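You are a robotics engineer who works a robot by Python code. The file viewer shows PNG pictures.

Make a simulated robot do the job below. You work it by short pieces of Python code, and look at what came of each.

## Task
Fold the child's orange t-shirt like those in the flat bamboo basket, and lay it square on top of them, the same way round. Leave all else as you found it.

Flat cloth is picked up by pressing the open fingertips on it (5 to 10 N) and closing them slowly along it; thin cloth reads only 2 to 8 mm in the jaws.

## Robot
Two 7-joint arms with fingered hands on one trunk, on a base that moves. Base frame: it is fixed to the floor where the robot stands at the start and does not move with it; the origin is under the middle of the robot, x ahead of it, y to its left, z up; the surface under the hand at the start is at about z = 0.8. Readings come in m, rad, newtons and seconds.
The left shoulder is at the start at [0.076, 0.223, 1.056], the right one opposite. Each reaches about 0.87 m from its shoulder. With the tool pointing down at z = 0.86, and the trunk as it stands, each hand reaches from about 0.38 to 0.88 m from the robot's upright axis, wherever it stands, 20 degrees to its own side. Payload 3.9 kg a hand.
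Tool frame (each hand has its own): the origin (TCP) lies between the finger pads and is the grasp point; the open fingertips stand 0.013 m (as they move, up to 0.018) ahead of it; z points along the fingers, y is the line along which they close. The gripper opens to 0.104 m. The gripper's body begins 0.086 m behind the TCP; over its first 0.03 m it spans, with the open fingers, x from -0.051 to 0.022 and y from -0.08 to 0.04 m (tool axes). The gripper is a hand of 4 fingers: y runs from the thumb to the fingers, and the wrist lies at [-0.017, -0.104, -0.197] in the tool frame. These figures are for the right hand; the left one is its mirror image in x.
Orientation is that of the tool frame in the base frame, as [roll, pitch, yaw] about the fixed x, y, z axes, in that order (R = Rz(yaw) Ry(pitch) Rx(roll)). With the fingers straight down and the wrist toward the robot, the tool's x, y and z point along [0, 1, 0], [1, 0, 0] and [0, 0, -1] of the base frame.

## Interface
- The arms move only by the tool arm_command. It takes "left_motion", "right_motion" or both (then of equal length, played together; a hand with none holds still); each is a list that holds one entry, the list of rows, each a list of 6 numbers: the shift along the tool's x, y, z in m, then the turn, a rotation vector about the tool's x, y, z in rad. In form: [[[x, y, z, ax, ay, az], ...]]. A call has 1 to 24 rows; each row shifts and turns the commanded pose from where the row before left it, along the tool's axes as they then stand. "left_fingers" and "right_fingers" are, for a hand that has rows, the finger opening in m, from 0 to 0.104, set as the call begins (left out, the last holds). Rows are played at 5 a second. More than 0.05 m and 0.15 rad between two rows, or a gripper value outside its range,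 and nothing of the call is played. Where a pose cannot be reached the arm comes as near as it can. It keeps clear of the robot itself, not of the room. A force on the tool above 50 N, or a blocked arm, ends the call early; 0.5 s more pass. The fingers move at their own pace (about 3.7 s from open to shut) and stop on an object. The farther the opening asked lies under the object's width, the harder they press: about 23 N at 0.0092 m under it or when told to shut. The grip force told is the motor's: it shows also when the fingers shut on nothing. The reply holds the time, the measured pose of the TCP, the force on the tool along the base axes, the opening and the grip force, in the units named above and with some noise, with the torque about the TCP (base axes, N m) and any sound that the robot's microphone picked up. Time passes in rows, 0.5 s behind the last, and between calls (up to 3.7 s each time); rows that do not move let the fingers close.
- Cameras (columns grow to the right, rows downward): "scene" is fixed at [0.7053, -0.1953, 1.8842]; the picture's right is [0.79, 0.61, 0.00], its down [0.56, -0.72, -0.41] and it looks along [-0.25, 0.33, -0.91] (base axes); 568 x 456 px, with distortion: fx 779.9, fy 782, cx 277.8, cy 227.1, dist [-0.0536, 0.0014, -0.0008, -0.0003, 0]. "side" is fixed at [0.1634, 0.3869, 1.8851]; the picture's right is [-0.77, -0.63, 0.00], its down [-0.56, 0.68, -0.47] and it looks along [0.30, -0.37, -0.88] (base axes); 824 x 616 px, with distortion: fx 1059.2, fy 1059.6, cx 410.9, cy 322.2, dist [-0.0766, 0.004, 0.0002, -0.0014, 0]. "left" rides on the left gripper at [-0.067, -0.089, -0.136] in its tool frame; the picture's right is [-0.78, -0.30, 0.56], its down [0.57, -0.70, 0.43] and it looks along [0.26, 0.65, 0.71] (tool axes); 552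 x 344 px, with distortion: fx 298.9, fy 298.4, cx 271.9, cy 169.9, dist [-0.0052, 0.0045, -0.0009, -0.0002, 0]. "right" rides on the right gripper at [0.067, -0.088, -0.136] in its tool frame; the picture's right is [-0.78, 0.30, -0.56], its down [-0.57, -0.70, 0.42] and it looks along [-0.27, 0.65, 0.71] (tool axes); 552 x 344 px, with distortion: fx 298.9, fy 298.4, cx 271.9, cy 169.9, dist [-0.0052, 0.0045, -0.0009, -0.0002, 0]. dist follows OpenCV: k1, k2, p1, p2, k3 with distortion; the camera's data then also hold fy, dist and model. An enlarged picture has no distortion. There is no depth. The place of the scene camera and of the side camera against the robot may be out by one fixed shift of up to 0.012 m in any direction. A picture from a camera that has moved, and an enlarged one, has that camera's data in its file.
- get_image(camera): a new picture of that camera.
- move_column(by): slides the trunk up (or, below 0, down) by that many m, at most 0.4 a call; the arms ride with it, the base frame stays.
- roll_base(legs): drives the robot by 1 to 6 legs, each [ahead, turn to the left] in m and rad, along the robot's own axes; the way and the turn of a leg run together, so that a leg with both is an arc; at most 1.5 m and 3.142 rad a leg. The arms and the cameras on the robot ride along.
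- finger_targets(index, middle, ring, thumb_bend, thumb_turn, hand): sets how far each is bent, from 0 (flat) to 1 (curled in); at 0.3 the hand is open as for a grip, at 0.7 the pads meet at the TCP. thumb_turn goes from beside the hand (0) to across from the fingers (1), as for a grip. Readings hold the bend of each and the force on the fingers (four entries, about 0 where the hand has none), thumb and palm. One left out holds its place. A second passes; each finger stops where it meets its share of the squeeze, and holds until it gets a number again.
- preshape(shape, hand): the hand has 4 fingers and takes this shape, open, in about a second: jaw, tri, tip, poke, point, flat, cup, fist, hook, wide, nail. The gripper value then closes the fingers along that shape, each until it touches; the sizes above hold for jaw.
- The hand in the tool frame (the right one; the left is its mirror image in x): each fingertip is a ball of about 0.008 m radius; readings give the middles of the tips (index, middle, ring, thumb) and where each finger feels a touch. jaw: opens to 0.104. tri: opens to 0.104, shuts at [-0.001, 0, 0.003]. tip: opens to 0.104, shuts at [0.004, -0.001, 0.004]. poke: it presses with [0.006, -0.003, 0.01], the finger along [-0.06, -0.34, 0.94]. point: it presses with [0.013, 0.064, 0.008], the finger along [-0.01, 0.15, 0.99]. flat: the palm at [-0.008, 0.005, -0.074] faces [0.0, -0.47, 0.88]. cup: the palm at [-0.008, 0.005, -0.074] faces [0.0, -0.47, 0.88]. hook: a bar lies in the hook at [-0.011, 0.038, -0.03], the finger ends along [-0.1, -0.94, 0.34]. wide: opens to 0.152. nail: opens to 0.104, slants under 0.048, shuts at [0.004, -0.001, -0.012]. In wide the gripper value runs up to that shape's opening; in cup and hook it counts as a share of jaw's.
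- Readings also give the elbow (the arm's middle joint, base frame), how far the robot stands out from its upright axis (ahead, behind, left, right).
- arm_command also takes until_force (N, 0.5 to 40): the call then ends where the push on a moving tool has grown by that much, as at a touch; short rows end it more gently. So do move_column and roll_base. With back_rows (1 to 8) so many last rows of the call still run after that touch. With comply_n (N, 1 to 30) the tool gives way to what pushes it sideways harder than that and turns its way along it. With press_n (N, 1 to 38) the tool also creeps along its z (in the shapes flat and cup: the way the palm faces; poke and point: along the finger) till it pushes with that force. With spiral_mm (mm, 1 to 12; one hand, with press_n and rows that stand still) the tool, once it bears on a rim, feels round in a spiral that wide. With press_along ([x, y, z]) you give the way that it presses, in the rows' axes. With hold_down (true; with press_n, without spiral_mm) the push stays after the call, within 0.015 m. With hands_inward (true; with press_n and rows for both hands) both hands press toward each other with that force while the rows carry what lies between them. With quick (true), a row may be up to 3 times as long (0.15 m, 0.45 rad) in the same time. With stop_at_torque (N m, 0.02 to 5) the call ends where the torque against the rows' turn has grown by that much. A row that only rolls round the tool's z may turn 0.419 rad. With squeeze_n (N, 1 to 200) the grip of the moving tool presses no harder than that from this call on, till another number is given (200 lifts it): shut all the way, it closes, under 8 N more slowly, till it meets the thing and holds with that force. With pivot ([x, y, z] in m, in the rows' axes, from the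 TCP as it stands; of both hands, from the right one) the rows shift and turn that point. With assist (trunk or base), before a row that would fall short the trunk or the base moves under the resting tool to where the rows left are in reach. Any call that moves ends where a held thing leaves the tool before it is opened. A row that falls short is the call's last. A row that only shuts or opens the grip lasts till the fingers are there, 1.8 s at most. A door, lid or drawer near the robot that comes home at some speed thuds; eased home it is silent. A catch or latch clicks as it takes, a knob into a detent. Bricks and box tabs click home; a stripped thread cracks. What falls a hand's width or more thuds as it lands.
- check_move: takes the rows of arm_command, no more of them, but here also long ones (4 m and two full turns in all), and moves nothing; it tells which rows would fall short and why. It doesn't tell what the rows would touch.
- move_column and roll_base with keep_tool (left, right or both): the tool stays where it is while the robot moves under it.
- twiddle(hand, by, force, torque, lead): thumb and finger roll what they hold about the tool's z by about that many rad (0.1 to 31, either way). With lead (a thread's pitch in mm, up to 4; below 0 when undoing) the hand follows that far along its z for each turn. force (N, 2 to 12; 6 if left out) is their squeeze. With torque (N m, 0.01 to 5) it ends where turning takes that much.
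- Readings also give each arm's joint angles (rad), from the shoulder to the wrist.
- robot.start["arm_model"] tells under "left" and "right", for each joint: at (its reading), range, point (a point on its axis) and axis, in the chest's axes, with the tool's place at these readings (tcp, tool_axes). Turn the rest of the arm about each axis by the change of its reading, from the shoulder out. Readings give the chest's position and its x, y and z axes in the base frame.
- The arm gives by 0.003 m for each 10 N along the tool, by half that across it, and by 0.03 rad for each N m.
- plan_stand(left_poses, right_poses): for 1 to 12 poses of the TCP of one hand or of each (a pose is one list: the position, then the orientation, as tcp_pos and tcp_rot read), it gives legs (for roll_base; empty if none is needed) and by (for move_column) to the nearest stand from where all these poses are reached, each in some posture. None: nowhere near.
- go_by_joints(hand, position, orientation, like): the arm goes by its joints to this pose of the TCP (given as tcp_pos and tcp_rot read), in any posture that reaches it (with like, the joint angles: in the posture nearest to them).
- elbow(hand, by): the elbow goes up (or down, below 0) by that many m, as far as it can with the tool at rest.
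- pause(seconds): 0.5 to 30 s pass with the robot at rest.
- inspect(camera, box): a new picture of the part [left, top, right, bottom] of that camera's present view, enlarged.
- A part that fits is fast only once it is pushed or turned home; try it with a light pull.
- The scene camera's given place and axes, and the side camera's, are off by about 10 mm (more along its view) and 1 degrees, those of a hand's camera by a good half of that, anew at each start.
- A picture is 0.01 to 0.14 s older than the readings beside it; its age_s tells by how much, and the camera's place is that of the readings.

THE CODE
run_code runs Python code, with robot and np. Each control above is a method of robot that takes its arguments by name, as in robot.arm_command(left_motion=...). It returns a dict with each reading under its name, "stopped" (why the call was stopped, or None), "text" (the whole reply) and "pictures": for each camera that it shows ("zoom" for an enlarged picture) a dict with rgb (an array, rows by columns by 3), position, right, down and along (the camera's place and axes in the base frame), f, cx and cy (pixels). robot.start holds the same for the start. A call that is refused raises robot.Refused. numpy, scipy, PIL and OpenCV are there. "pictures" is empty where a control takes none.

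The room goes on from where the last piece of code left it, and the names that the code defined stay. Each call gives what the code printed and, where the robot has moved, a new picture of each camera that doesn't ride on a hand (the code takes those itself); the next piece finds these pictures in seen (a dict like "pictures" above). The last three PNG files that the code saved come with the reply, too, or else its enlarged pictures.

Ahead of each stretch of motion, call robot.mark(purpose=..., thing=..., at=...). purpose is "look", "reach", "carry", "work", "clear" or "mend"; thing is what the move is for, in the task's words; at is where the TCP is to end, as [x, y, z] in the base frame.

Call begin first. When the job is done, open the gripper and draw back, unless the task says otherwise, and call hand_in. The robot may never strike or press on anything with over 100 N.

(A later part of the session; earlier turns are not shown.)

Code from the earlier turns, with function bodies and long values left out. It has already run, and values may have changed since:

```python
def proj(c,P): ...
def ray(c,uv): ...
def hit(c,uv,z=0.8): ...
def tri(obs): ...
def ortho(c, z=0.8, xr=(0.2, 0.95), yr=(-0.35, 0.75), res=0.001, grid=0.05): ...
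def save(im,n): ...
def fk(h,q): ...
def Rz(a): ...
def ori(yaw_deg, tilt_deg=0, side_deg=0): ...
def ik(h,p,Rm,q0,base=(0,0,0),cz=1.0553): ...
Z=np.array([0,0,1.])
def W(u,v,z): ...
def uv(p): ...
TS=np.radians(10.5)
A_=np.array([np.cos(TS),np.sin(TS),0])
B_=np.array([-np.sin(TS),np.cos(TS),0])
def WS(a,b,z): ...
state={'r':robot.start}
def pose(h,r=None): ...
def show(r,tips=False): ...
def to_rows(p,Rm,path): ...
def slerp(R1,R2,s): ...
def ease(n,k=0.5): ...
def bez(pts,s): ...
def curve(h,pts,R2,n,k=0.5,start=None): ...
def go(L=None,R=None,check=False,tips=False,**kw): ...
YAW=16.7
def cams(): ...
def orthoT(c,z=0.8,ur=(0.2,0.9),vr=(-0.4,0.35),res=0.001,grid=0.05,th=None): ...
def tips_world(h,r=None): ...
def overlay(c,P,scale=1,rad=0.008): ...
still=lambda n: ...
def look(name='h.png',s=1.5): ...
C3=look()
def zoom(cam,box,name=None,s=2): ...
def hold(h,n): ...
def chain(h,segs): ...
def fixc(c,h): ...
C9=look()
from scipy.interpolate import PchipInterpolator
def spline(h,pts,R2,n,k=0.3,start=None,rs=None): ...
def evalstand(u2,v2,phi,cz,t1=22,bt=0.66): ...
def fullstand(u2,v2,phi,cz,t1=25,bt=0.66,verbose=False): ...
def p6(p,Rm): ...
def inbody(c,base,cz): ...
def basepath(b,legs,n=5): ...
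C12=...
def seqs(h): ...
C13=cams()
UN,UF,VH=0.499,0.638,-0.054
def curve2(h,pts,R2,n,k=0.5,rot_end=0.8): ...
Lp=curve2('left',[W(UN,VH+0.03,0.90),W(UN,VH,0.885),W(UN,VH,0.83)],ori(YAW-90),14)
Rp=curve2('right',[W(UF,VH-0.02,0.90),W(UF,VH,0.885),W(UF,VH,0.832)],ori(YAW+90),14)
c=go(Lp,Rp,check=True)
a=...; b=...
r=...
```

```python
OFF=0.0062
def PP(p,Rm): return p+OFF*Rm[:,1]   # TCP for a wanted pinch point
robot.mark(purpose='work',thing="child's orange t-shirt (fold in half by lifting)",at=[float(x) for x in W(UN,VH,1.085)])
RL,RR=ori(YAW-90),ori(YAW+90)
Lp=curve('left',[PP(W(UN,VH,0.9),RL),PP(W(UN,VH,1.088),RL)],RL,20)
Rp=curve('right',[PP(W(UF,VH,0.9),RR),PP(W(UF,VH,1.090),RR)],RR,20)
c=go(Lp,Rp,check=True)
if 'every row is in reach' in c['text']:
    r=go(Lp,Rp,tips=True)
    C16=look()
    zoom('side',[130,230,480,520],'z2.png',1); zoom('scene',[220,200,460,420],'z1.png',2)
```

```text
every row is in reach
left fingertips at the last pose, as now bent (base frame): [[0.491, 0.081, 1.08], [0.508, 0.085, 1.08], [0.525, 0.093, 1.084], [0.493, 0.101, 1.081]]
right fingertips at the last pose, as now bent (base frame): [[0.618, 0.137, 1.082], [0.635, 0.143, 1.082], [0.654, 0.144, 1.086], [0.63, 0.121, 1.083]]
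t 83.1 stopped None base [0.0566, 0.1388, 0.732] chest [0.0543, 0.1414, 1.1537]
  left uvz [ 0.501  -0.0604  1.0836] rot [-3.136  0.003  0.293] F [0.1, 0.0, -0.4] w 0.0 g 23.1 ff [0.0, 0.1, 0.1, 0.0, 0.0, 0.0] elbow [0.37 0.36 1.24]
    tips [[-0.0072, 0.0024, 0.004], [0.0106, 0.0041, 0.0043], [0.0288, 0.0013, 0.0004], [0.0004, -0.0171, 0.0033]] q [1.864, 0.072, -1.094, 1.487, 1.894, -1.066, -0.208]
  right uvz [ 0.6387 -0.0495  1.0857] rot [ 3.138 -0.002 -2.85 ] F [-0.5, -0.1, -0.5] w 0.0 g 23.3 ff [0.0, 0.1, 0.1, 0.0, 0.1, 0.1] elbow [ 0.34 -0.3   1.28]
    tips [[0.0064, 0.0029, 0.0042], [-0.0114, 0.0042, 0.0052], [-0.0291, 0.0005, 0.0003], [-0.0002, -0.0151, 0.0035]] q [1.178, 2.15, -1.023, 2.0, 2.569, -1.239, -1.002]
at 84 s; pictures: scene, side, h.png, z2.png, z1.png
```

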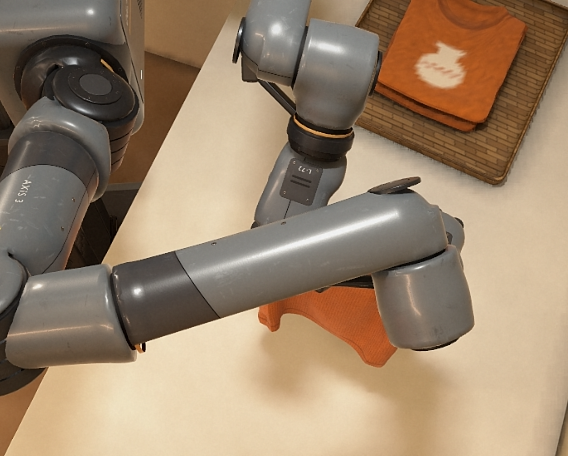

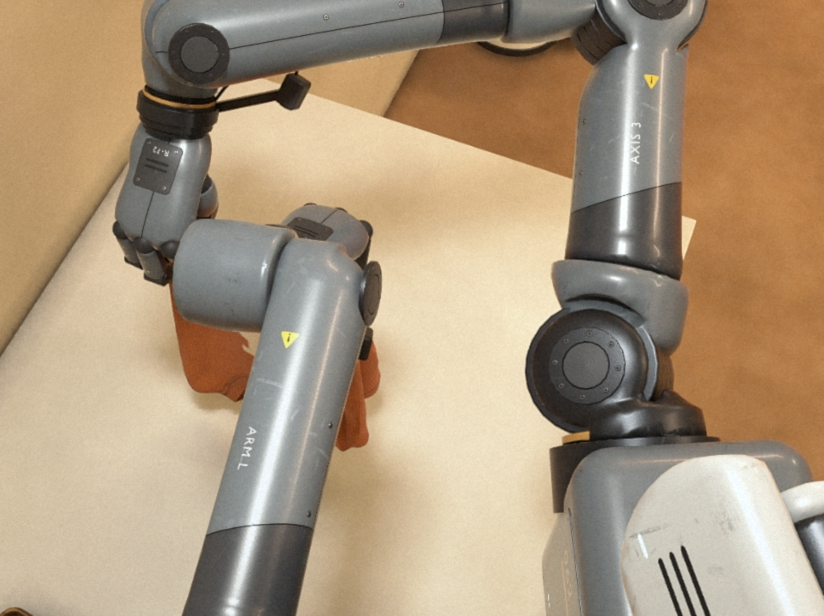

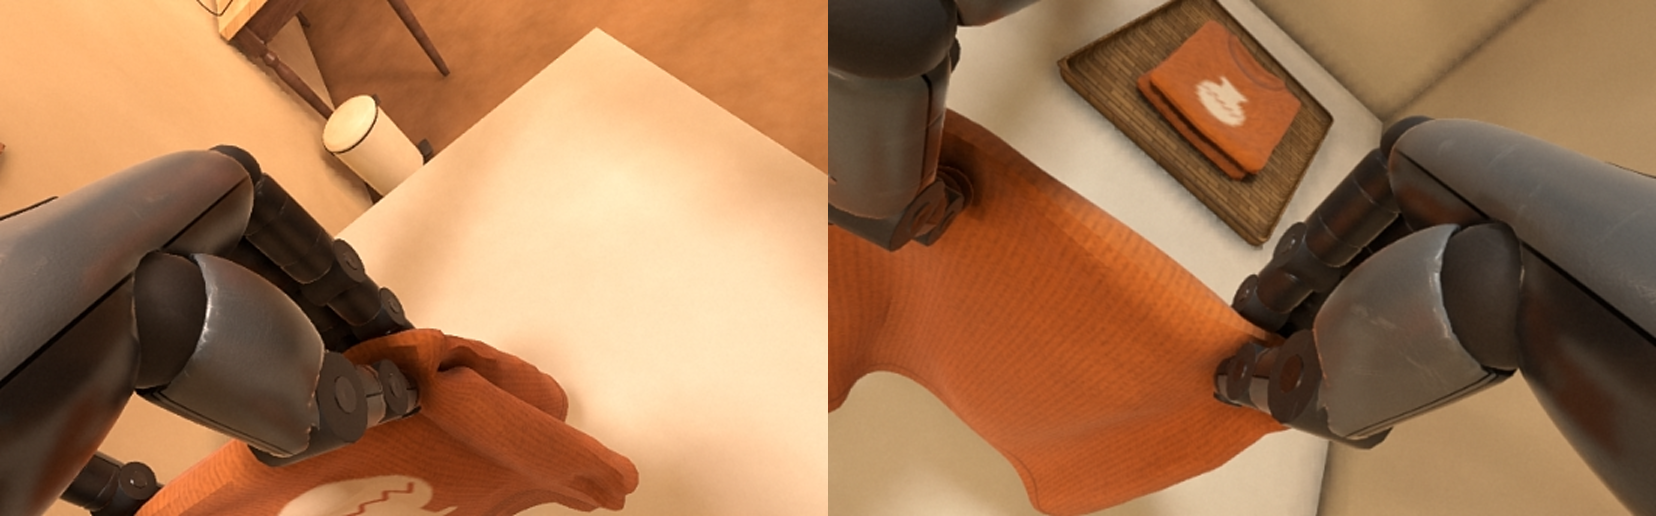

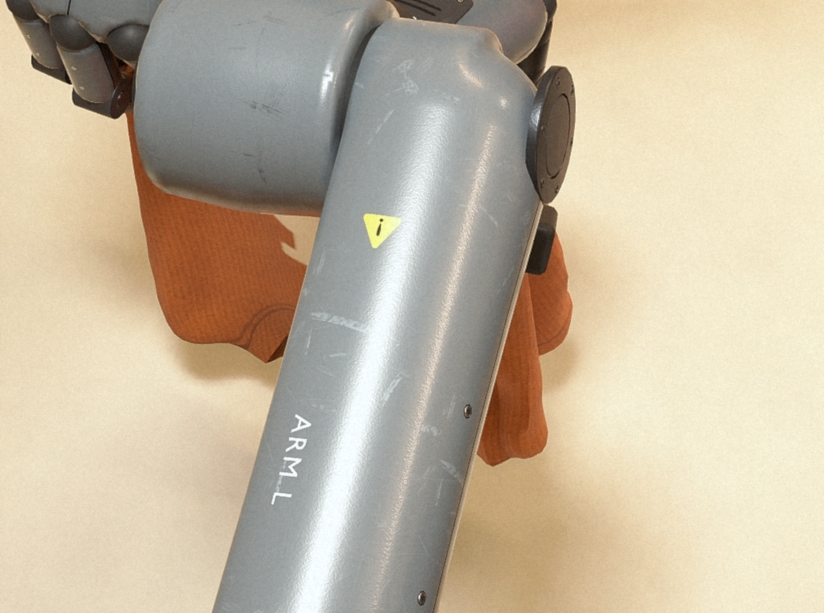

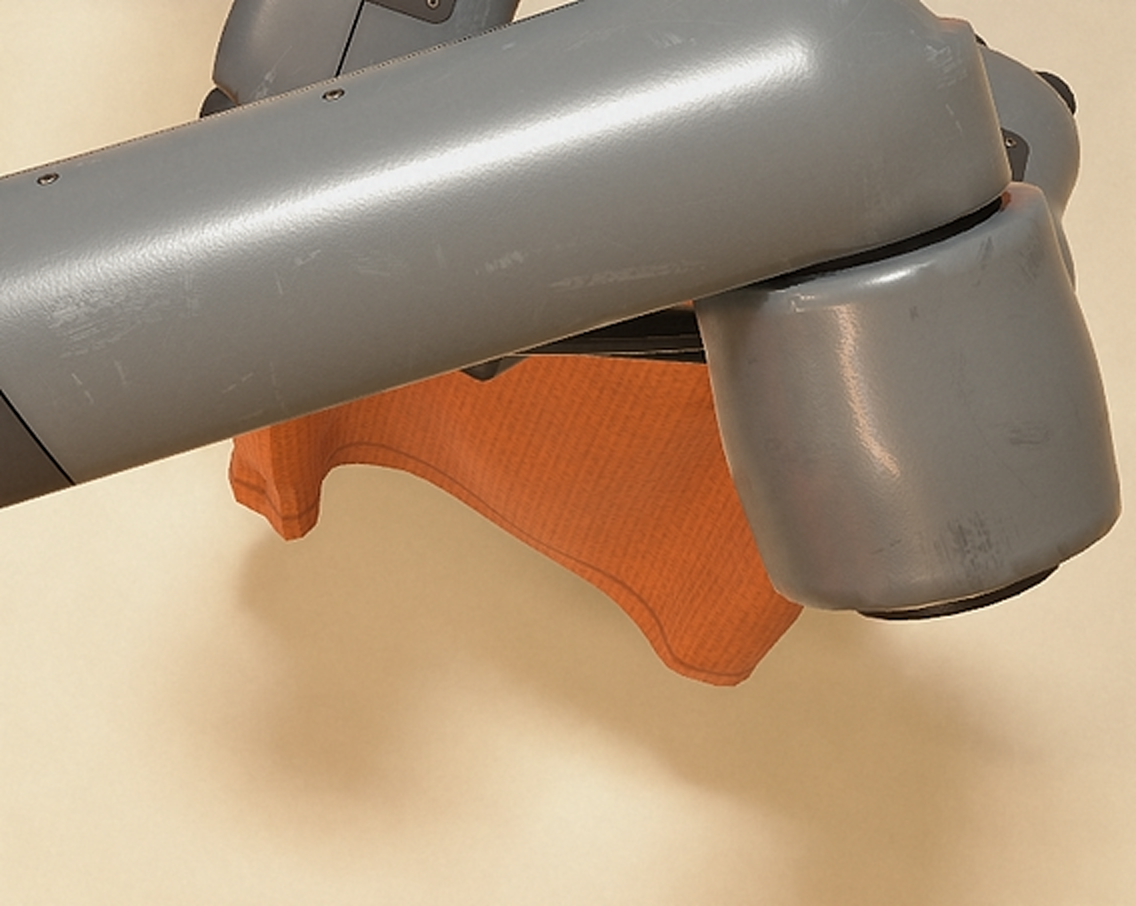

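```python
zr=zoom('right',[150,0,350,130],'z3.png',2); zs=zoom('scene',[350,0,550,150],'z4.png',2)
zl=zoom('left',[250,200,480,344],'z5.png',2)
print(zr['rgb'].shape,zs['rgb'].shape)
Lc=fixc(C16['left'],'left'); Rc=fixc(C16['right'],'right'); Sc=C16['scene']; Dc=C16['side']
print('hem far',[uv(x) if i==0 else x for i,x in enumerate(tri([(Sc,(377,366)),(Rc,((1055-828)/1.5,514/1.5))]))])
print('hem near',[uv(x) if i==0 else x for i,x in enumerate(tri([(Sc,(262,322)),(Dc,(376,392))]))])
print('hem near',[uv(x) if i==0 else x for i,x in enumerate(tri([(Lc,(565/1.5,415/1.5)),(Dc,(376,392))]))])
print('collar near',[uv(x) if i==0 else x for i,x in enumerate(tri([(Lc,(636/1.5,480/1.5)),(Dc,(366,444))]))])
for z_ in (0.84,0.86,0.88): print(z_,'far shoulder',uv(hit(Dc,(197,391),z_)),'collar tip',uv(hit(Dc,(236,401),z_)))
```

```text
(347, 552, 3) (453, 568, 3)
hem far [array([ 0.649 , -0.1057,  0.8812]), [0.0002215933027097856, 0.00022159330270977298]]
hem near [array([ 0.4827, -0.0964,  0.8534]), [0.00013452898001931052, 0.00013452898001925154]]
hem near [array([ 0.4588, -0.0326,  1.0054]), [0.007850462889470458, 0.007850462889470573]]
collar near [array([ 0.4572, -0.0062,  0.939 ]), [0.005400422909714404, 0.005400422909714541]]
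0.84 far shoulder [ 0.6654 -0.0281  0.84  ] collar tip [ 0.6208 -0.0339  0.84  ]
0.86 far shoulder [ 0.6578 -0.0214  0.86  ] collar tip [ 0.6141 -0.0271  0.86  ]
0.88 far shoulder [ 0.6502 -0.0146  0.88  ] collar tip [ 0.6073 -0.0202  0.88  ]
at 84 s; pictures: z3.png, z4.png, z5.png
```

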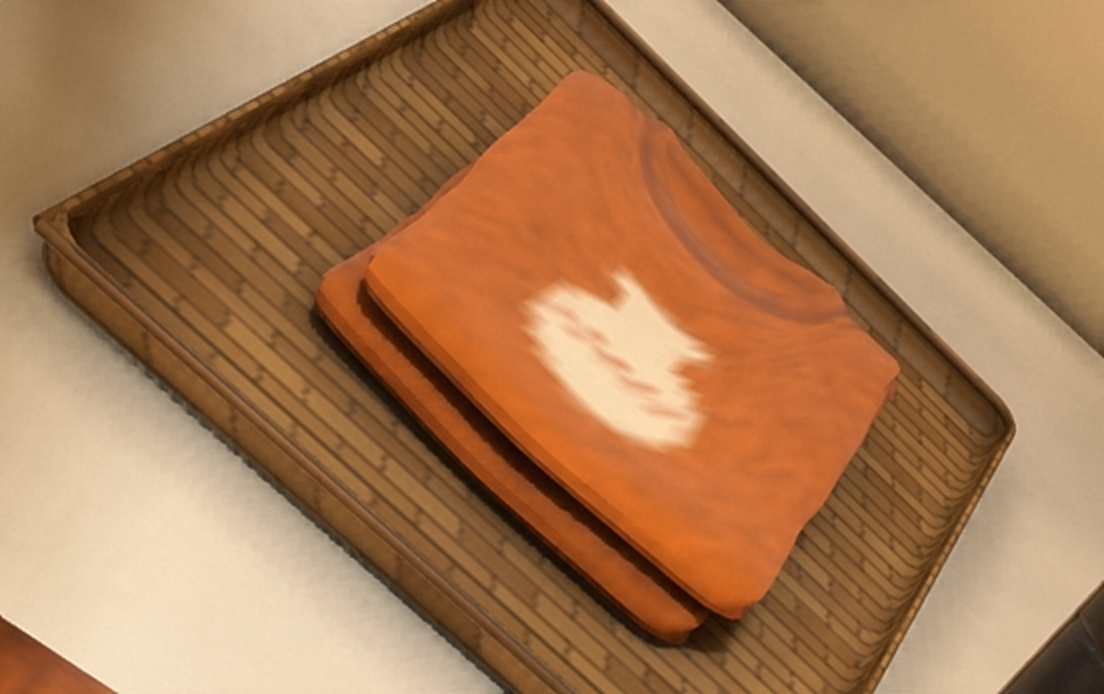

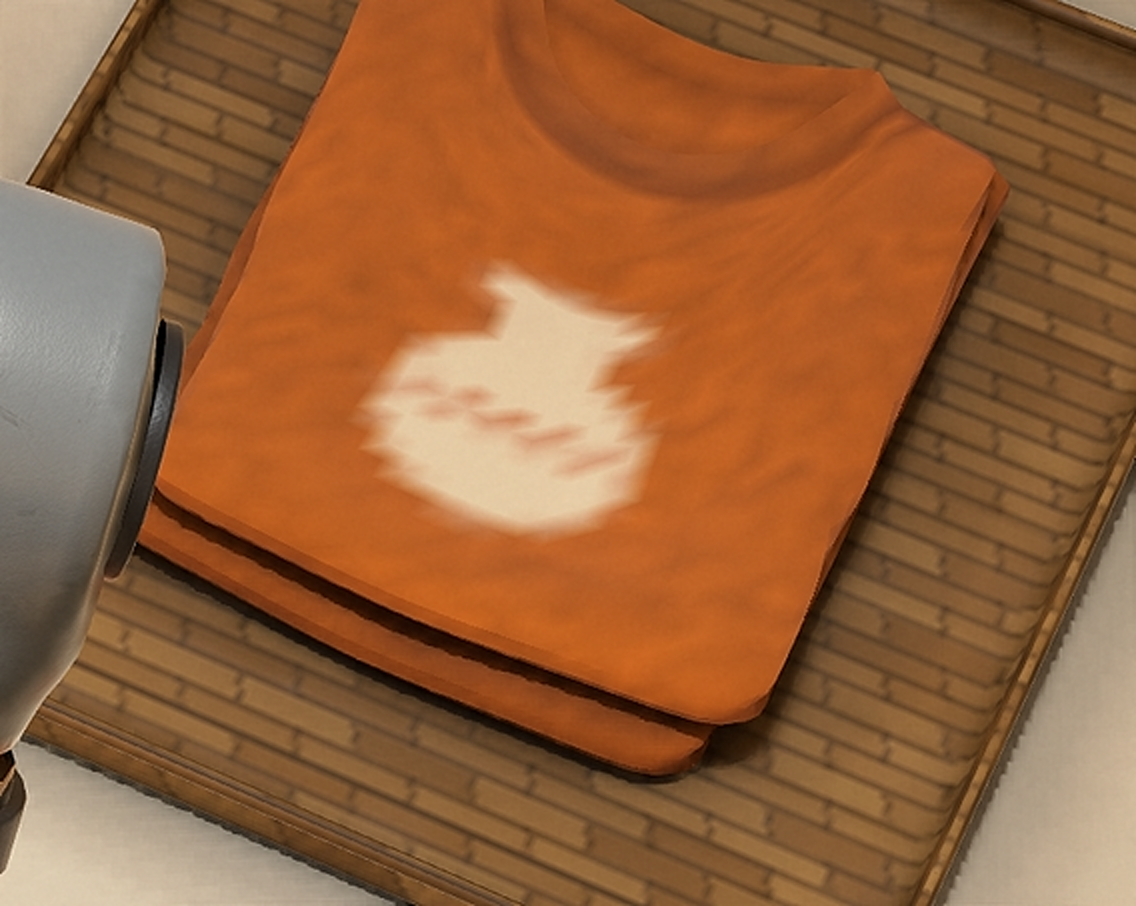

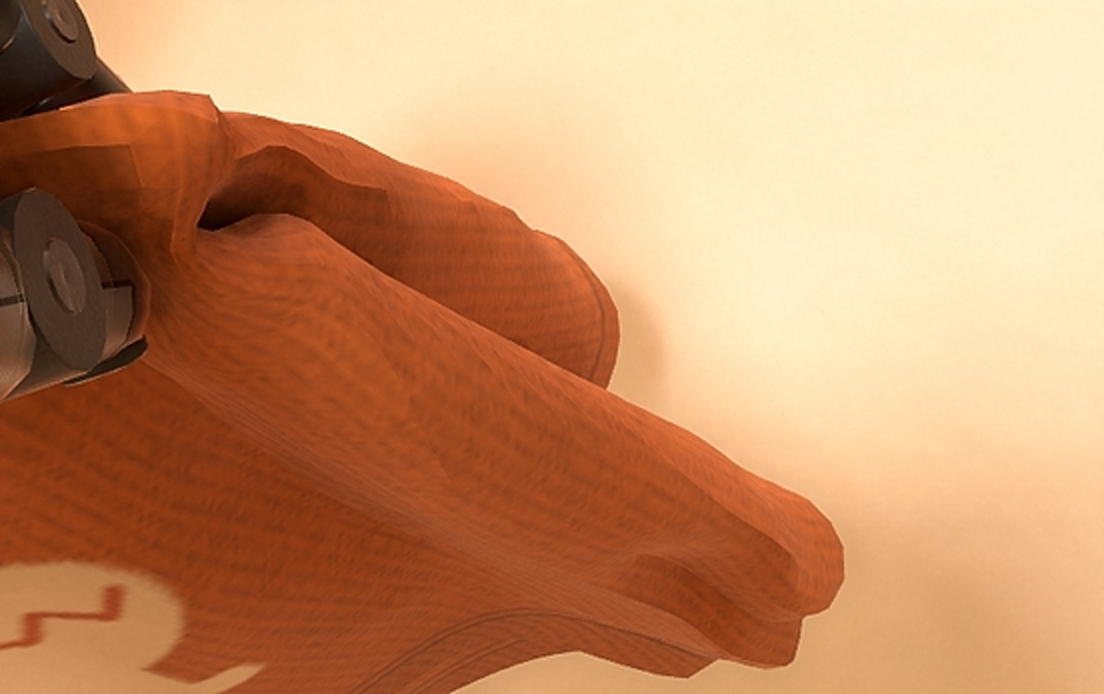

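```python
def ab(p): return np.array([p@A_,p@B_,p[2]])
zrc=fixc(zr,'right')
F={'fold far':((745,612),(755,712)),'shoulder far':((897,368),(992,162)),'collar far':((842,293),(878,72)),'print TL':((620,273),(497,265)),'print TR':((712,357),(660,330)),'zig far':((680,415),(612,458)),'fold near':((370,268),(158,485)),'low fold far':((680,643),(680,773))}
for k,(a,b) in F.items():
    p,e=tri([(zrc,np.array(a)/2),(zs,np.array(b)/2)]); print(k,ab(p),np.round(e,4))
ims=[orthoT(c,z=0.845,ur=(0.38,0.72),vr=(0.3,0.72),res=0.0008,th=TS) for c in (zs,zrc,fixc(C3['left'],'left'))]
save(np.hstack(ims),'o.png')
```

```text
fold far [0.6442 0.3959 0.8614] [0.0012 0.0012]
shoulder far [0.6378 0.6008 0.8645] [0.0009 0.0009]
collar far [0.5971 0.618  0.8629] [0.0004 0.0004]
print TL [0.5244 0.5016 0.8628] [0.0003 0.0003]
print TR [0.5739 0.5005 0.8647] [0.0012 0.0012]
zig far [0.579  0.4509 0.8675] [0.0006 0.0006]
fold near [0.4706 0.3797 0.8736] [0.0008 0.0008]
low fold far [0.6333 0.3805 0.8427] [0.0005 0.0005]
at 84 s; pictures: o.png
```

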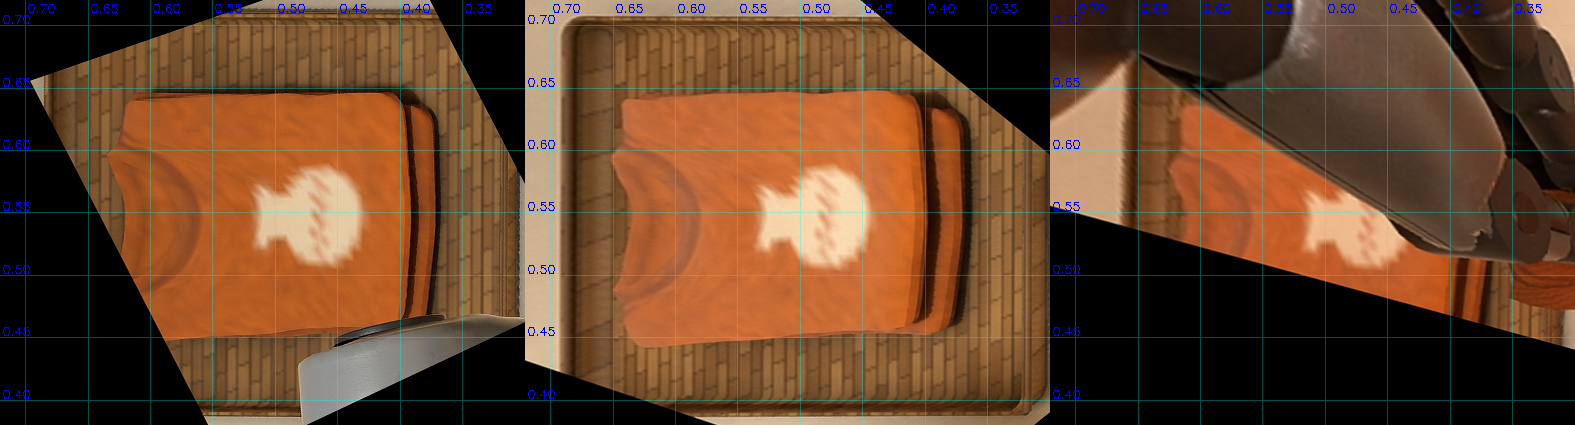

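```python
def both(c,yaw,tilt):
    # c: middle between the two pinches; yaw: direction of the ridge; tilt: tips lean toward the collar end
    d=np.array([np.cos(np.radians(yaw)),np.sin(np.radians(yaw)),0])
    RL,RR=ori(yaw-90,-tilt),ori(yaw+90,tilt)
    return (PP(c-0.0688*d,RL),RL),(PP(c+0.0700*d+0.002*Z,RR),RR)
def bothpath(keys,n,k=0.8):
    # keys: rows of [x,y,z,yaw,tilt], the first is where the hands stand
    K=np.array(keys,float); d=np.r_[0,np.cumsum(np.linalg.norm(np.diff(K[:,:3],axis=0),axis=1))]; d/=d[-1]
    f=PchipInterpolator(d,K); P=[both(f(s)[:3],f(s)[3],f(s)[4]) for s in ease(n,k)]
    return [p[0] for p in P],[p[1] for p in P]
K0=[*W(0.5685,VH,1.086),YAW,0]; K1=[*W(0.572,0.0,1.115),16.3,1]; K2=[*W(0.58,0.10,1.128),15.5,4]
Lp,Rp=bothpath([K0,K1,K2],10)
c=go(Lp,Rp,check=True)
if 'every row is in reach' in c['text']:
    robot.mark(purpose='carry',thing="child's orange t-shirt",at=[float(x) for x in WS(0.55,0.42,0.88)])
    r=go(Lp,Rp,tips=True)
    C17=look()
    zr2=zoom('right',[100,20,350,190],'z3.png',2)
```

```text
every row is in reach
left fingertips at the last pose, as now bent (base frame): [[0.456, 0.233, 1.123], [0.473, 0.237, 1.123], [0.49, 0.245, 1.127], [0.458, 0.254, 1.126]]
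right fingertips at the last pose, as now bent (base frame): [[0.586, 0.288, 1.126], [0.603, 0.294, 1.126], [0.621, 0.295, 1.13], [0.597, 0.273, 1.125]]
t 86.8 stopped None base [0.0566, 0.1388, 0.732] chest [0.0546, 0.1416, 1.1555]
  left uvz [0.511  0.0958 1.127 ] rot [-3.073  0.002  0.272] F [-0.1, -0.1, -0.3] w 0.0 g 23.3 ff [0.0, 0.1, 0.1, 0.0, 0.0, 0.0] elbow [0.34 0.47 1.24]
    tips [[-0.0072, 0.0024, 0.004], [0.0106, 0.0041, 0.0043], [0.0288, 0.0013, 0.0004], [0.0004, -0.0171, 0.0033]] q [1.733, 0.44, -0.981, 1.71, 2.007, -1.299, -0.339]
  right uvz [0.651  0.105  1.1301] rot [ 3.074 -0.002 -2.876] F [-0.4, -0.1, -0.7] w 0.0 g 22.8 ff [0.0, 0.0, 0.0, 0.1, 0.1, 0.0] elbow [ 0.43 -0.27  1.26]
    tips [[0.0064, 0.0029, 0.0042], [-0.0114, 0.0042, 0.0052], [-0.0291, 0.0005, 0.0003], [-0.0002, -0.0151, 0.0035]] q [1.253, 1.784, -0.848, 2.016, 2.327, -1.147, -0.517]
at 88 s; pictures: scene, side, h.png, z3.png
```

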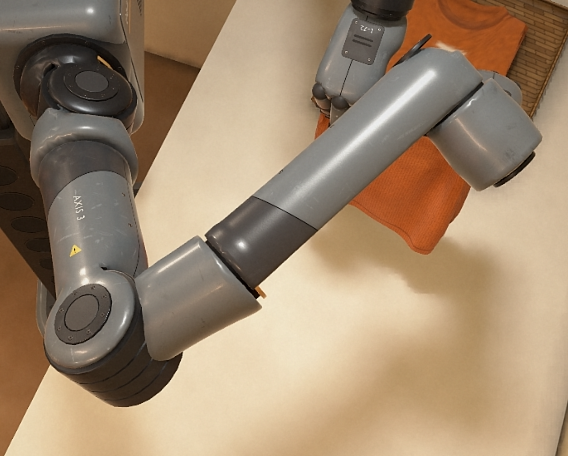

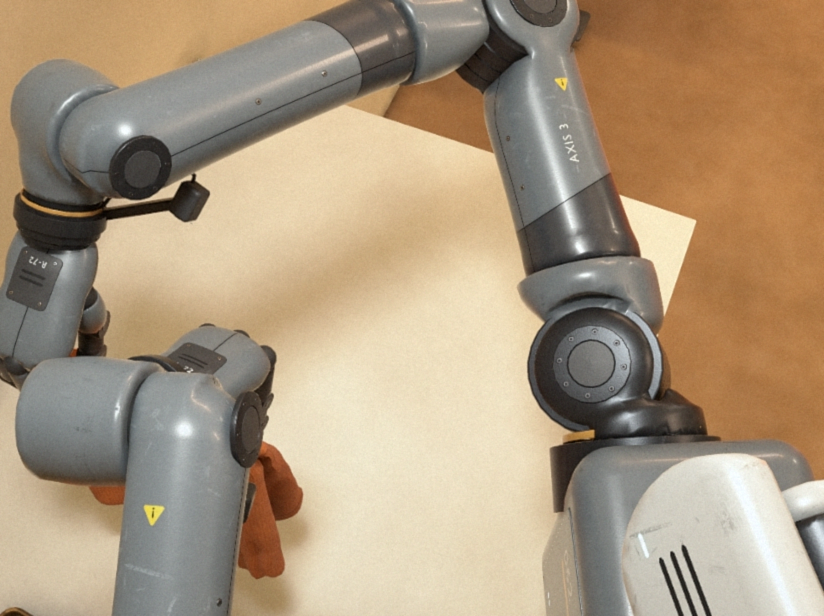

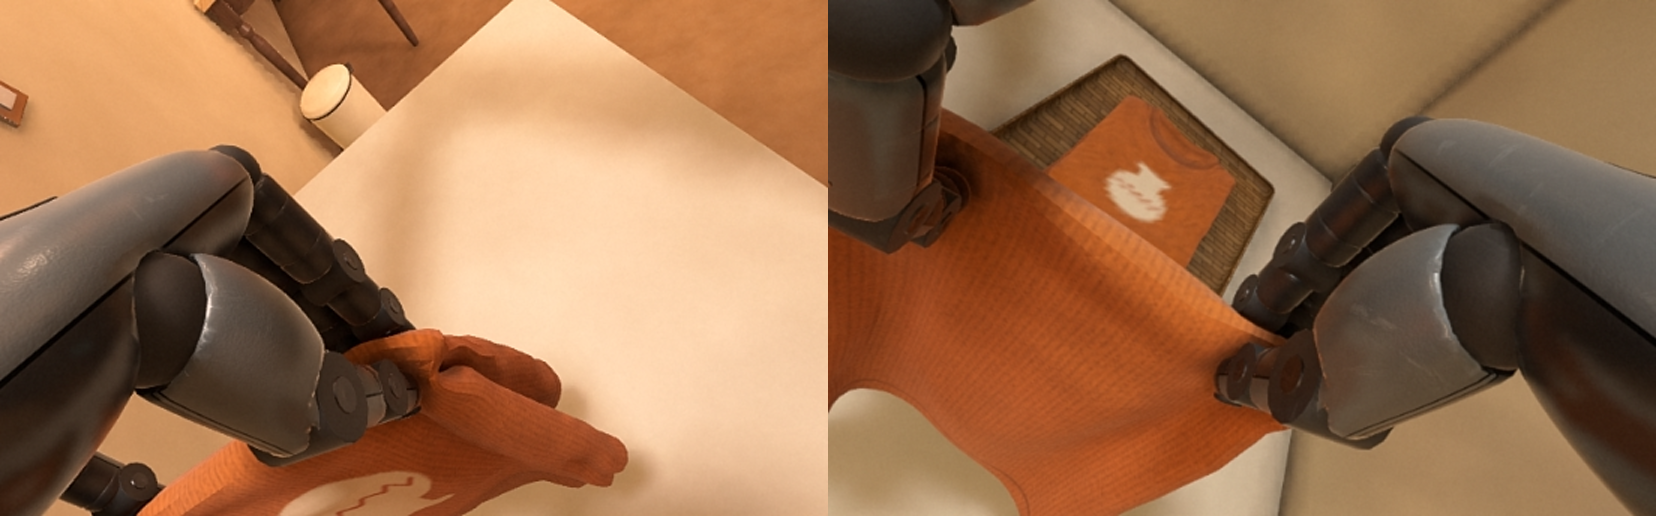

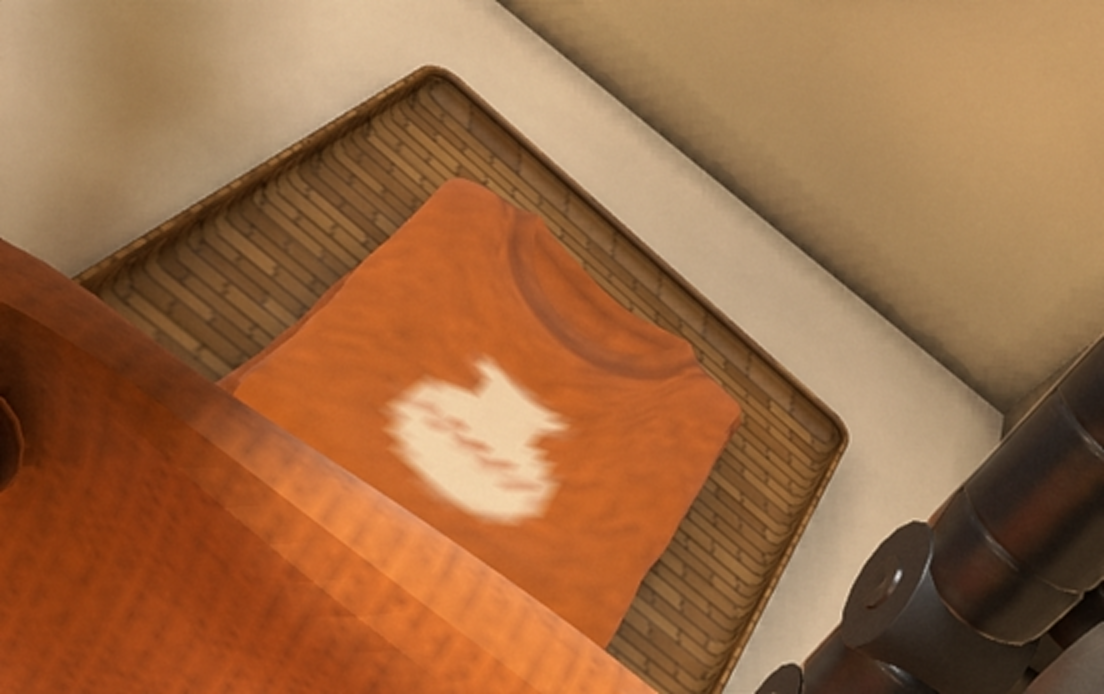

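```python
zrc2=fixc(zr2,'right')
F2={'shoulder far':(740,412),'collar far':(695,351),'print TL':(484,358),'print TR':(566,427),'zig far':(530,487)}
for k,b in F2.items():
    p,e=tri([(zrc,np.array(F[k][0])/2),(zrc2,np.array(b)/2)]); p2,e2=tri([(zs,np.array(F[k][1])/2),(zrc2,np.array(b)/2)])
    print(k,'R-R',ab(p),np.round(e,4),'S-R2',ab(p2))
for k,a,b in (('rim far',(1015,425),(849,437)),('shoulder near',(578,71),(458,178))):
    p,e=tri([(zrc,np.array(a)/2),(zrc2,np.array(b)/2)]); print(k,ab(p),e)
print('table corner R2',uv(hit(zrc2,np.array((1003,415))/2,0.8)),'R1',uv(hit(Rc,((1382-828)/1.5,119/1.5),0.8)),'L',uv(hit(fixc(C9['left'],'left'),(183/3,224+271/3),0.8)))
print('wall',uv(hit(zrc2,np.array((497,0))/2,0.8)),uv(hit(zrc,np.array((720,0))/2,0.8)))
for z_ in (0.845,0.855):
    print(z_,'TL',[ab(hit(c,np.array(p)/2,z_))[:2] for c,p in ((zs,F['print TL'][1]),(zrc,F['print TL'][0]),(zrc2,F2['print TL']))])
```

```text
shoulder far R-R [0.6391 0.6116 0.8593] [0.0013 0.0013] S-R2 [0.6386 0.5931 0.8731]
collar far R-R [0.599  0.6297 0.8572] [0.0021 0.0021] S-R2 [0.5992 0.6068 0.8745]
print TL R-R [0.5226 0.5223 0.85  ] [0.0006 0.0006] S-R2 [0.5276 0.4838 0.8848]
print TR R-R [0.5731 0.5159 0.8554] [0.0006 0.0006] S-R2 [0.5751 0.4893 0.8789]
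zig far R-R [0.5784 0.4681 0.8562] [0.0001 0.0001] S-R2 [0.5797 0.4372 0.8865]
rim far [0.708  0.6914 0.8405] [0.0008316436734175744, 0.0008316436734175177]
shoulder near [0.4473 0.6183 0.8495] [0.0016214004985606635, 0.0016214004985606724]
table corner R2 [0.9217 0.8226 0.8   ] R1 [0.9195 0.8475 0.8   ] L [0.9087 0.7883 0.8   ]
wall [0.4468 0.8222 0.8   ] [0.5319 0.8344 0.8   ]
0.845 TL [array([0.5224, 0.5159]), array([0.5212, 0.5304]), array([0.5225, 0.5278])]
0.855 TL [array([0.5237, 0.5078]), array([0.5228, 0.5142]), array([0.5238, 0.5167])]
at 88 s; pictures: none, as the robot has not moved
```

```python
YS=12.0; O_=WS(0.551,0.403,0); Bl=np.array([-np.sin(np.radians(YS)),np.cos(np.radians(YS)),0]); Al=np.array([np.cos(np.radians(YS)),np.sin(np.radians(YS)),0])
def KL(d,z,t,da=0,yaw=YS): return [*(O_+d*Bl+da*Al+z*Z),yaw,t]
KA=KL(0.285,1.095,26)
Lp,Rp=bothpath([K2,KL(0.0,1.13,13,yaw=13),KL(0.2,1.12,22),KA],24,k=0.9)
down=[KA,KL(0.272,1.048,26),KL(0.217,1.02,26),KL(0.127,0.945,26),KL(0.045,0.885,26)]
Ld,Rd=bothpath(down,22,k=0.5)
fin=both(np.array(KL(0.022,0.87,27)[:3]),YS,27)
c=go(Lp[3::4]+Ld[1::2]+[fin[0]],Rp[3::4]+Rd[1::2]+[fin[1]],check=True)
r=state['r']; base=(r['chest position'][0],r['chest position'][1],0.732)
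for h,P in (('left',Lp[3::4]+Ld[3::6]),('right',Rp[3::4]+Rd[3::6])):
    q=np.array(r[h+'_joint angles'])
    for p,Rm in P:
        q,e,er,mg,pts=ik(h,p,Rm,q,base,1.1555); print(h,uv(p).round(2),q.round(2),round(e,4),'elbow',uv(pts[3]).round(2),'wrist',uv(pts[5]).round(2))
```

```text
every row is in reach
left fingertips at the last pose, as now bent (base frame): [[0.392, 0.496, 0.863], [0.409, 0.498, 0.862], [0.427, 0.503, 0.867], [0.396, 0.512, 0.872]]
right fingertips at the last pose, as now bent (base frame): [[0.523, 0.541, 0.873], [0.54, 0.546, 0.873], [0.559, 0.545, 0.876], [0.533, 0.527, 0.865]]
left [0.51 0.14 1.13] [ 1.69  0.51 -0.95  1.75  2.02 -1.36 -0.39] 0.0 elbow [0.33 0.49 1.24] wrist [0.53 0.22 1.33]
left [0.52 0.23 1.13] [ 1.64  0.71 -0.94  1.78  2.1  -1.48 -0.55] 0.0 elbow [0.3  0.54 1.24] wrist [0.54 0.31 1.34]
left [0.52 0.36 1.13] [ 1.66  0.94 -1.04  1.72  2.18 -1.59 -0.83] 0.0 elbow [0.25 0.58 1.26] wrist [0.54 0.42 1.34]
left [0.53 0.49 1.12] [ 1.75  1.07 -1.26  1.56  2.19 -1.66 -1.15] 0.0 elbow [0.21 0.59 1.28] wrist [0.55 0.52 1.34]
left [0.54 0.59 1.11] [ 1.81  1.09 -1.46  1.37  2.16 -1.66 -1.4 ] 0.0 elbow [0.21 0.59 1.29] wrist [0.56 0.6  1.33]
left [0.55 0.63 1.09] [ 1.83  1.08 -1.56  1.29  2.15 -1.64 -1.51] 0.0 elbow [0.21 0.59 1.29] wrist [0.56 0.63 1.31]
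left [0.54 0.61 1.05] [ 1.77  1.09 -1.57  1.39  2.12 -1.54 -1.48] 0.0 elbow [0.21 0.6  1.28] wrist [0.56 0.62 1.27]
left [0.54 0.53 1.  ] [ 1.71  1.09 -1.55  1.67  2.05 -1.39 -1.24] 0.0 elbow [0.21 0.6  1.26] wrist [0.56 0.54 1.22]
left [0.53 0.45 0.93] [ 1.61  0.99 -1.55  1.84  1.9  -1.23 -1.01] 0.0 elbow [0.24 0.59 1.23] wrist [0.55 0.45 1.15]
left [0.53 0.39 0.88] [ 1.55  0.87 -1.56  1.88  1.78 -1.15 -0.84] 0.0 elbow [0.26 0.58 1.21] wrist [0.54 0.39 1.1 ]
right [0.65 0.14 1.13] [ 1.21  1.67 -0.78  2.02  2.23 -1.12 -0.41] 0.0 elbow [ 0.45 -0.25  1.24] wrist [0.66 0.02 1.32]
right [0.66 0.24 1.13] [ 1.29  1.4  -0.83  1.96  1.99 -1.05 -0.19] 0.0 elbow [ 0.51 -0.2   1.22] wrist [0.67 0.11 1.31]
right [0.66 0.37 1.13] [ 1.41  1.05 -0.95  1.77  1.74 -0.95 -0.03] 0.0 elbow [ 0.55 -0.1   1.21] wrist [0.67 0.22 1.3 ]
right [0.67 0.49 1.13] [ 1.51  0.68 -1.03  1.41  1.61 -0.82 -0.02] 0.0 elbow [0.55 0.01 1.2 ] wrist [0.68 0.33 1.28]
right [0.68 0.59 1.11] [ 1.58  0.34 -1.01  0.95  1.62 -0.74 -0.21] 0.0 elbow [0.52 0.1  1.19] wrist [0.68 0.41 1.25]
right [0.68 0.62 1.1 ] [ 1.66  0.09 -0.9   0.54  1.69 -0.74 -0.47] 0.0 elbow [0.48 0.16 1.19] wrist [0.69 0.44 1.23]
right [0.68 0.61 1.06] [ 1.53  0.19 -0.97  0.77  1.61 -0.66 -0.36] 0.0 elbow [0.5  0.13 1.16] wrist [0.69 0.43 1.19]
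right [0.68 0.53 1.  ] [ 1.24  0.52 -1.01  1.35  1.38 -0.6  -0.1 ] 0.0 elbow [0.54 0.02 1.11] wrist [0.68 0.35 1.14]
right [0.67 0.45 0.93] [ 1.01  0.74 -1.02  1.63  1.32 -0.51 -0.1 ] 0.0 elbow [ 0.54 -0.06  1.07] wrist [0.67 0.26 1.06]
right [0.67 0.39 0.89] [ 0.87  0.88 -1.01  1.76  1.36 -0.44 -0.19] 0.0 elbow [ 0.53 -0.12  1.06] wrist [0.67 0.21 1.02]
at 88 s; pictures: scene, side
```

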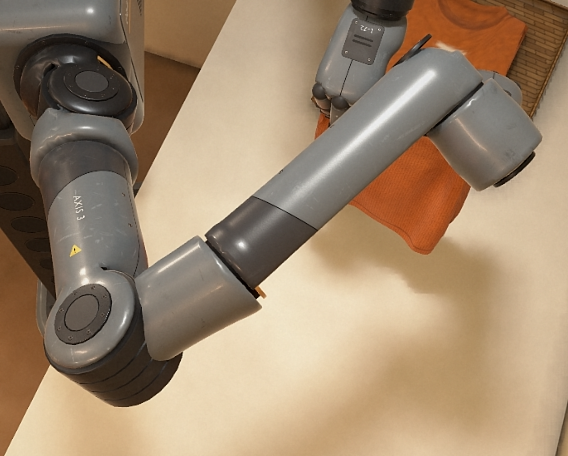

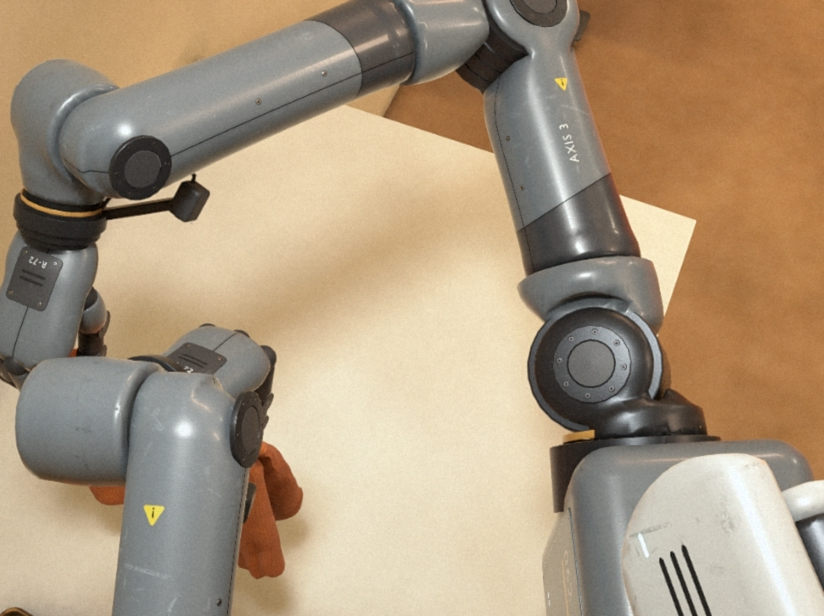

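```python
r=go(Lp,Rp,tips=True)
C18=look()
zoom('scene',[330,0,568,190],'z1.png',2);
```

```text
t 93.7 stopped None base [0.0566, 0.1388, 0.732] chest [0.054, 0.1422, 1.1549]
  left uvz [0.5459 0.6247 1.0927] rot [-2.686  0.     0.21 ] F [-0.1, -0.4, -0.4] w 0.0 g 23.0 ff [0.0, 0.1, 0.1, 0.0, 0.0, 0.0] elbow [0.22 0.6  1.22]
    tips [[-0.0072, 0.0024, 0.004], [0.0106, 0.0041, 0.0043], [0.0288, 0.0013, 0.0004], [0.0004, -0.0147, 0.003]] q [1.494, 1.026, -1.014, 1.316, 1.838, -1.85, -1.403]
  right uvz [0.6842 0.6253 1.1006] rot [ 2.69   0.002 -2.935] F [0.1, 0.0, -0.4] w 0.0 g 22.8 ff [0.0, 0.0, 0.1, 0.0, 0.1, 0.0] elbow [0.48 0.16 1.2 ]
    tips [[0.0064, 0.0029, 0.0042], [-0.0114, 0.0042, 0.0052], [-0.0291, 0.0005, 0.0003], [-0.0008, -0.0152, 0.0039]] q [1.686, 0.099, -0.96, 0.527, 1.761, -0.726, -0.471]
at 94 s; pictures: scene, side, h.png, z1.png
```

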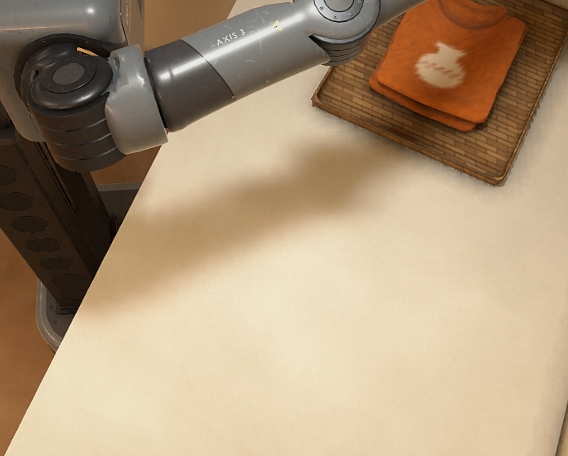

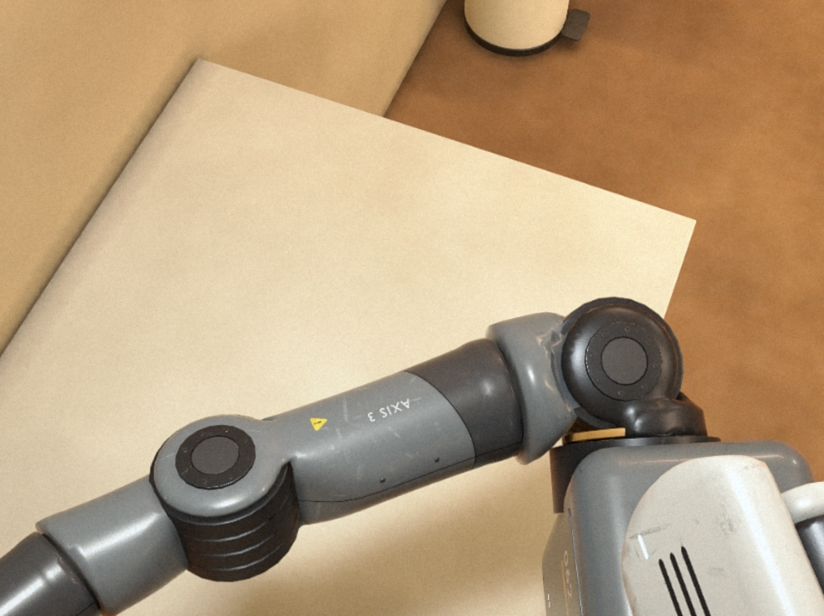

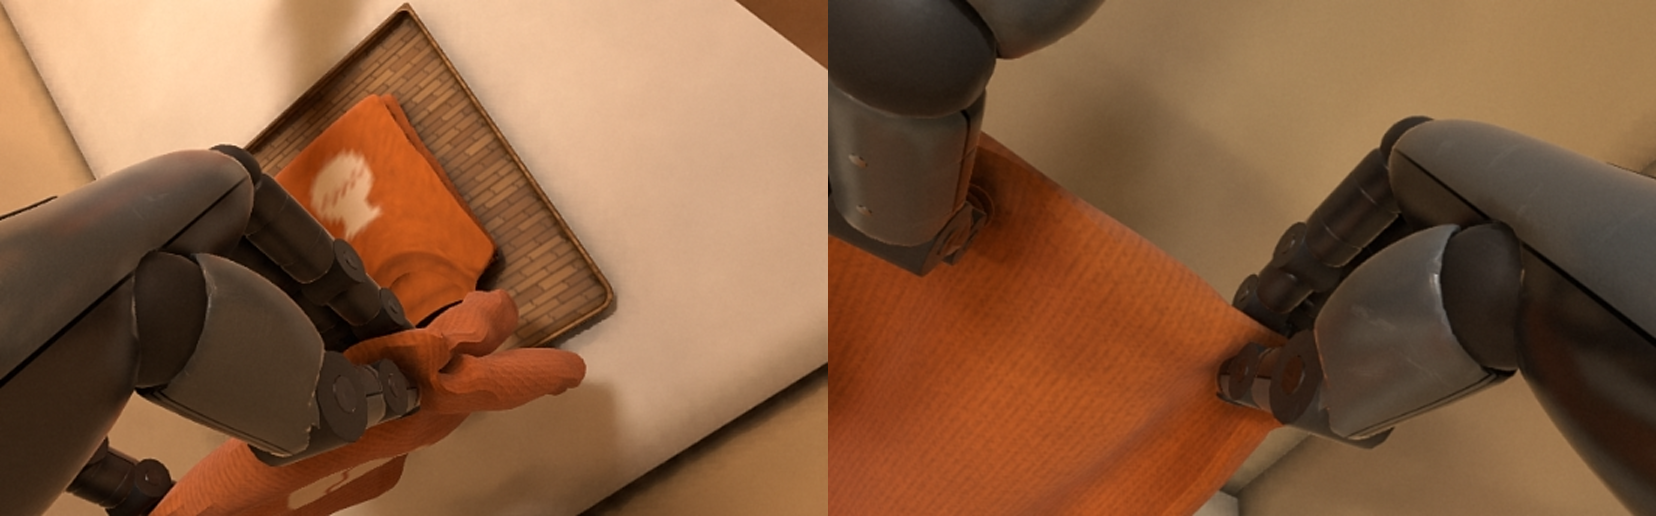

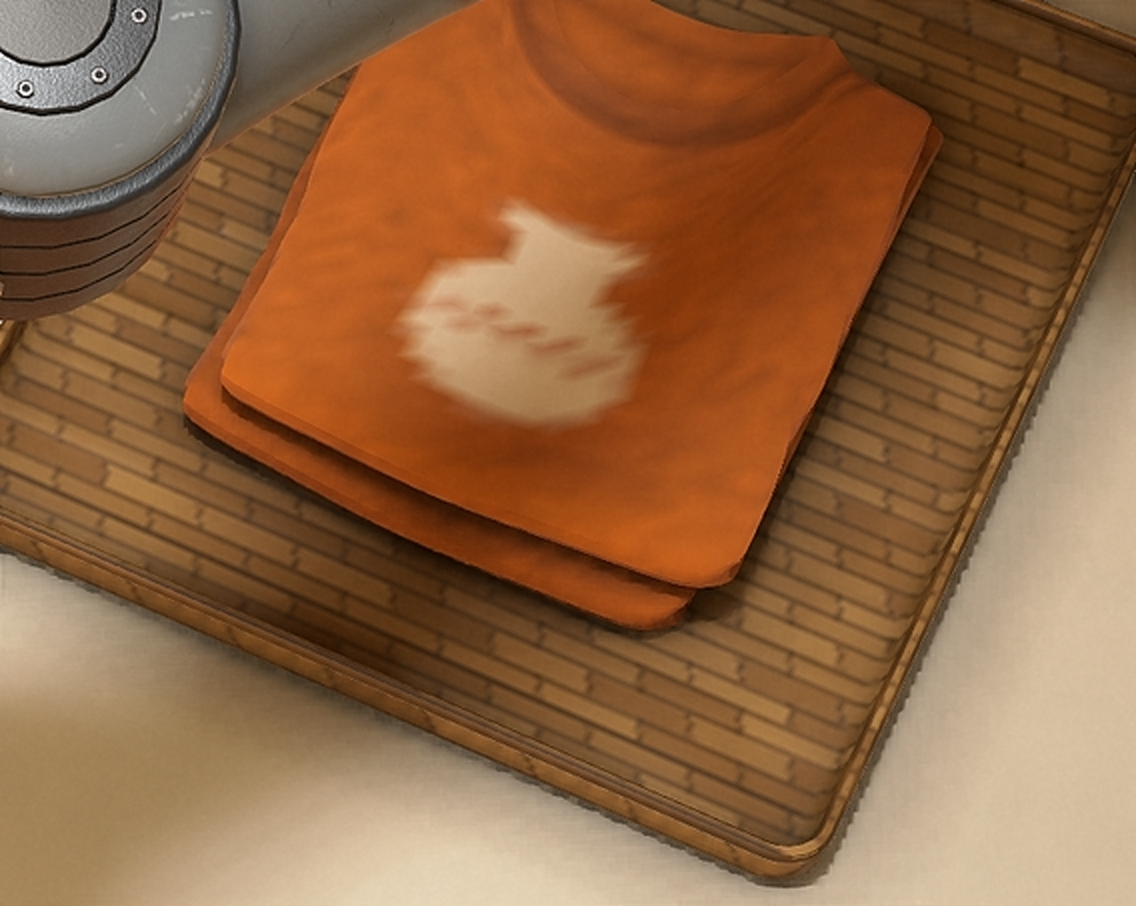

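```python
zl2=zoom('left',[170,40,410,290],'z3.png',3); zlc=fixc(zl2,'left'); L18=fixc(C18['left'],'left')
for k,b,a in (('print TL',(382,208),F['print TL'][1]),('print TR',(347,236),F['print TR'][1]),('fold near',(378,96),F['fold near'][1])):
    p,e=tri([(zs,np.array(a)/2),(L18,np.array(b)/1.5)]); print(k,ab(p),np.round(e,4))
for z_ in (0.86,0.88): print(z_,'hem',ab(hit(L18,(475/1.5,292/1.5),z_)),ab(hit(L18,(515/1.5,305/1.5),z_)),'collar',ab(hit(L18,(583/1.5,365/1.5),z_)))
ims=[orthoT(c,z=0.84,ur=(0.38,0.72),vr=(0.3,0.8),res=0.0007,th=TS) for c in (zs,L18)]
save(np.hstack(ims),'o.png')
```

```text
print TL [0.5196 0.5235 0.8346] [0.0016 0.0016]
print TR [0.5702 0.5247 0.8326] [0.0026 0.0026]
fold near [0.4611 0.4124 0.8261] [0.0016 0.0016]
0.86 hem [0.4774 0.6508 0.86  ] [0.454  0.6785 0.86  ] collar [0.4344 0.747  0.86  ]
0.88 hem [0.4737 0.6531 0.88  ] [0.4515 0.6794 0.88  ] collar [0.4329 0.7444 0.88  ]
at 94 s; pictures: z3.png, o.png
```

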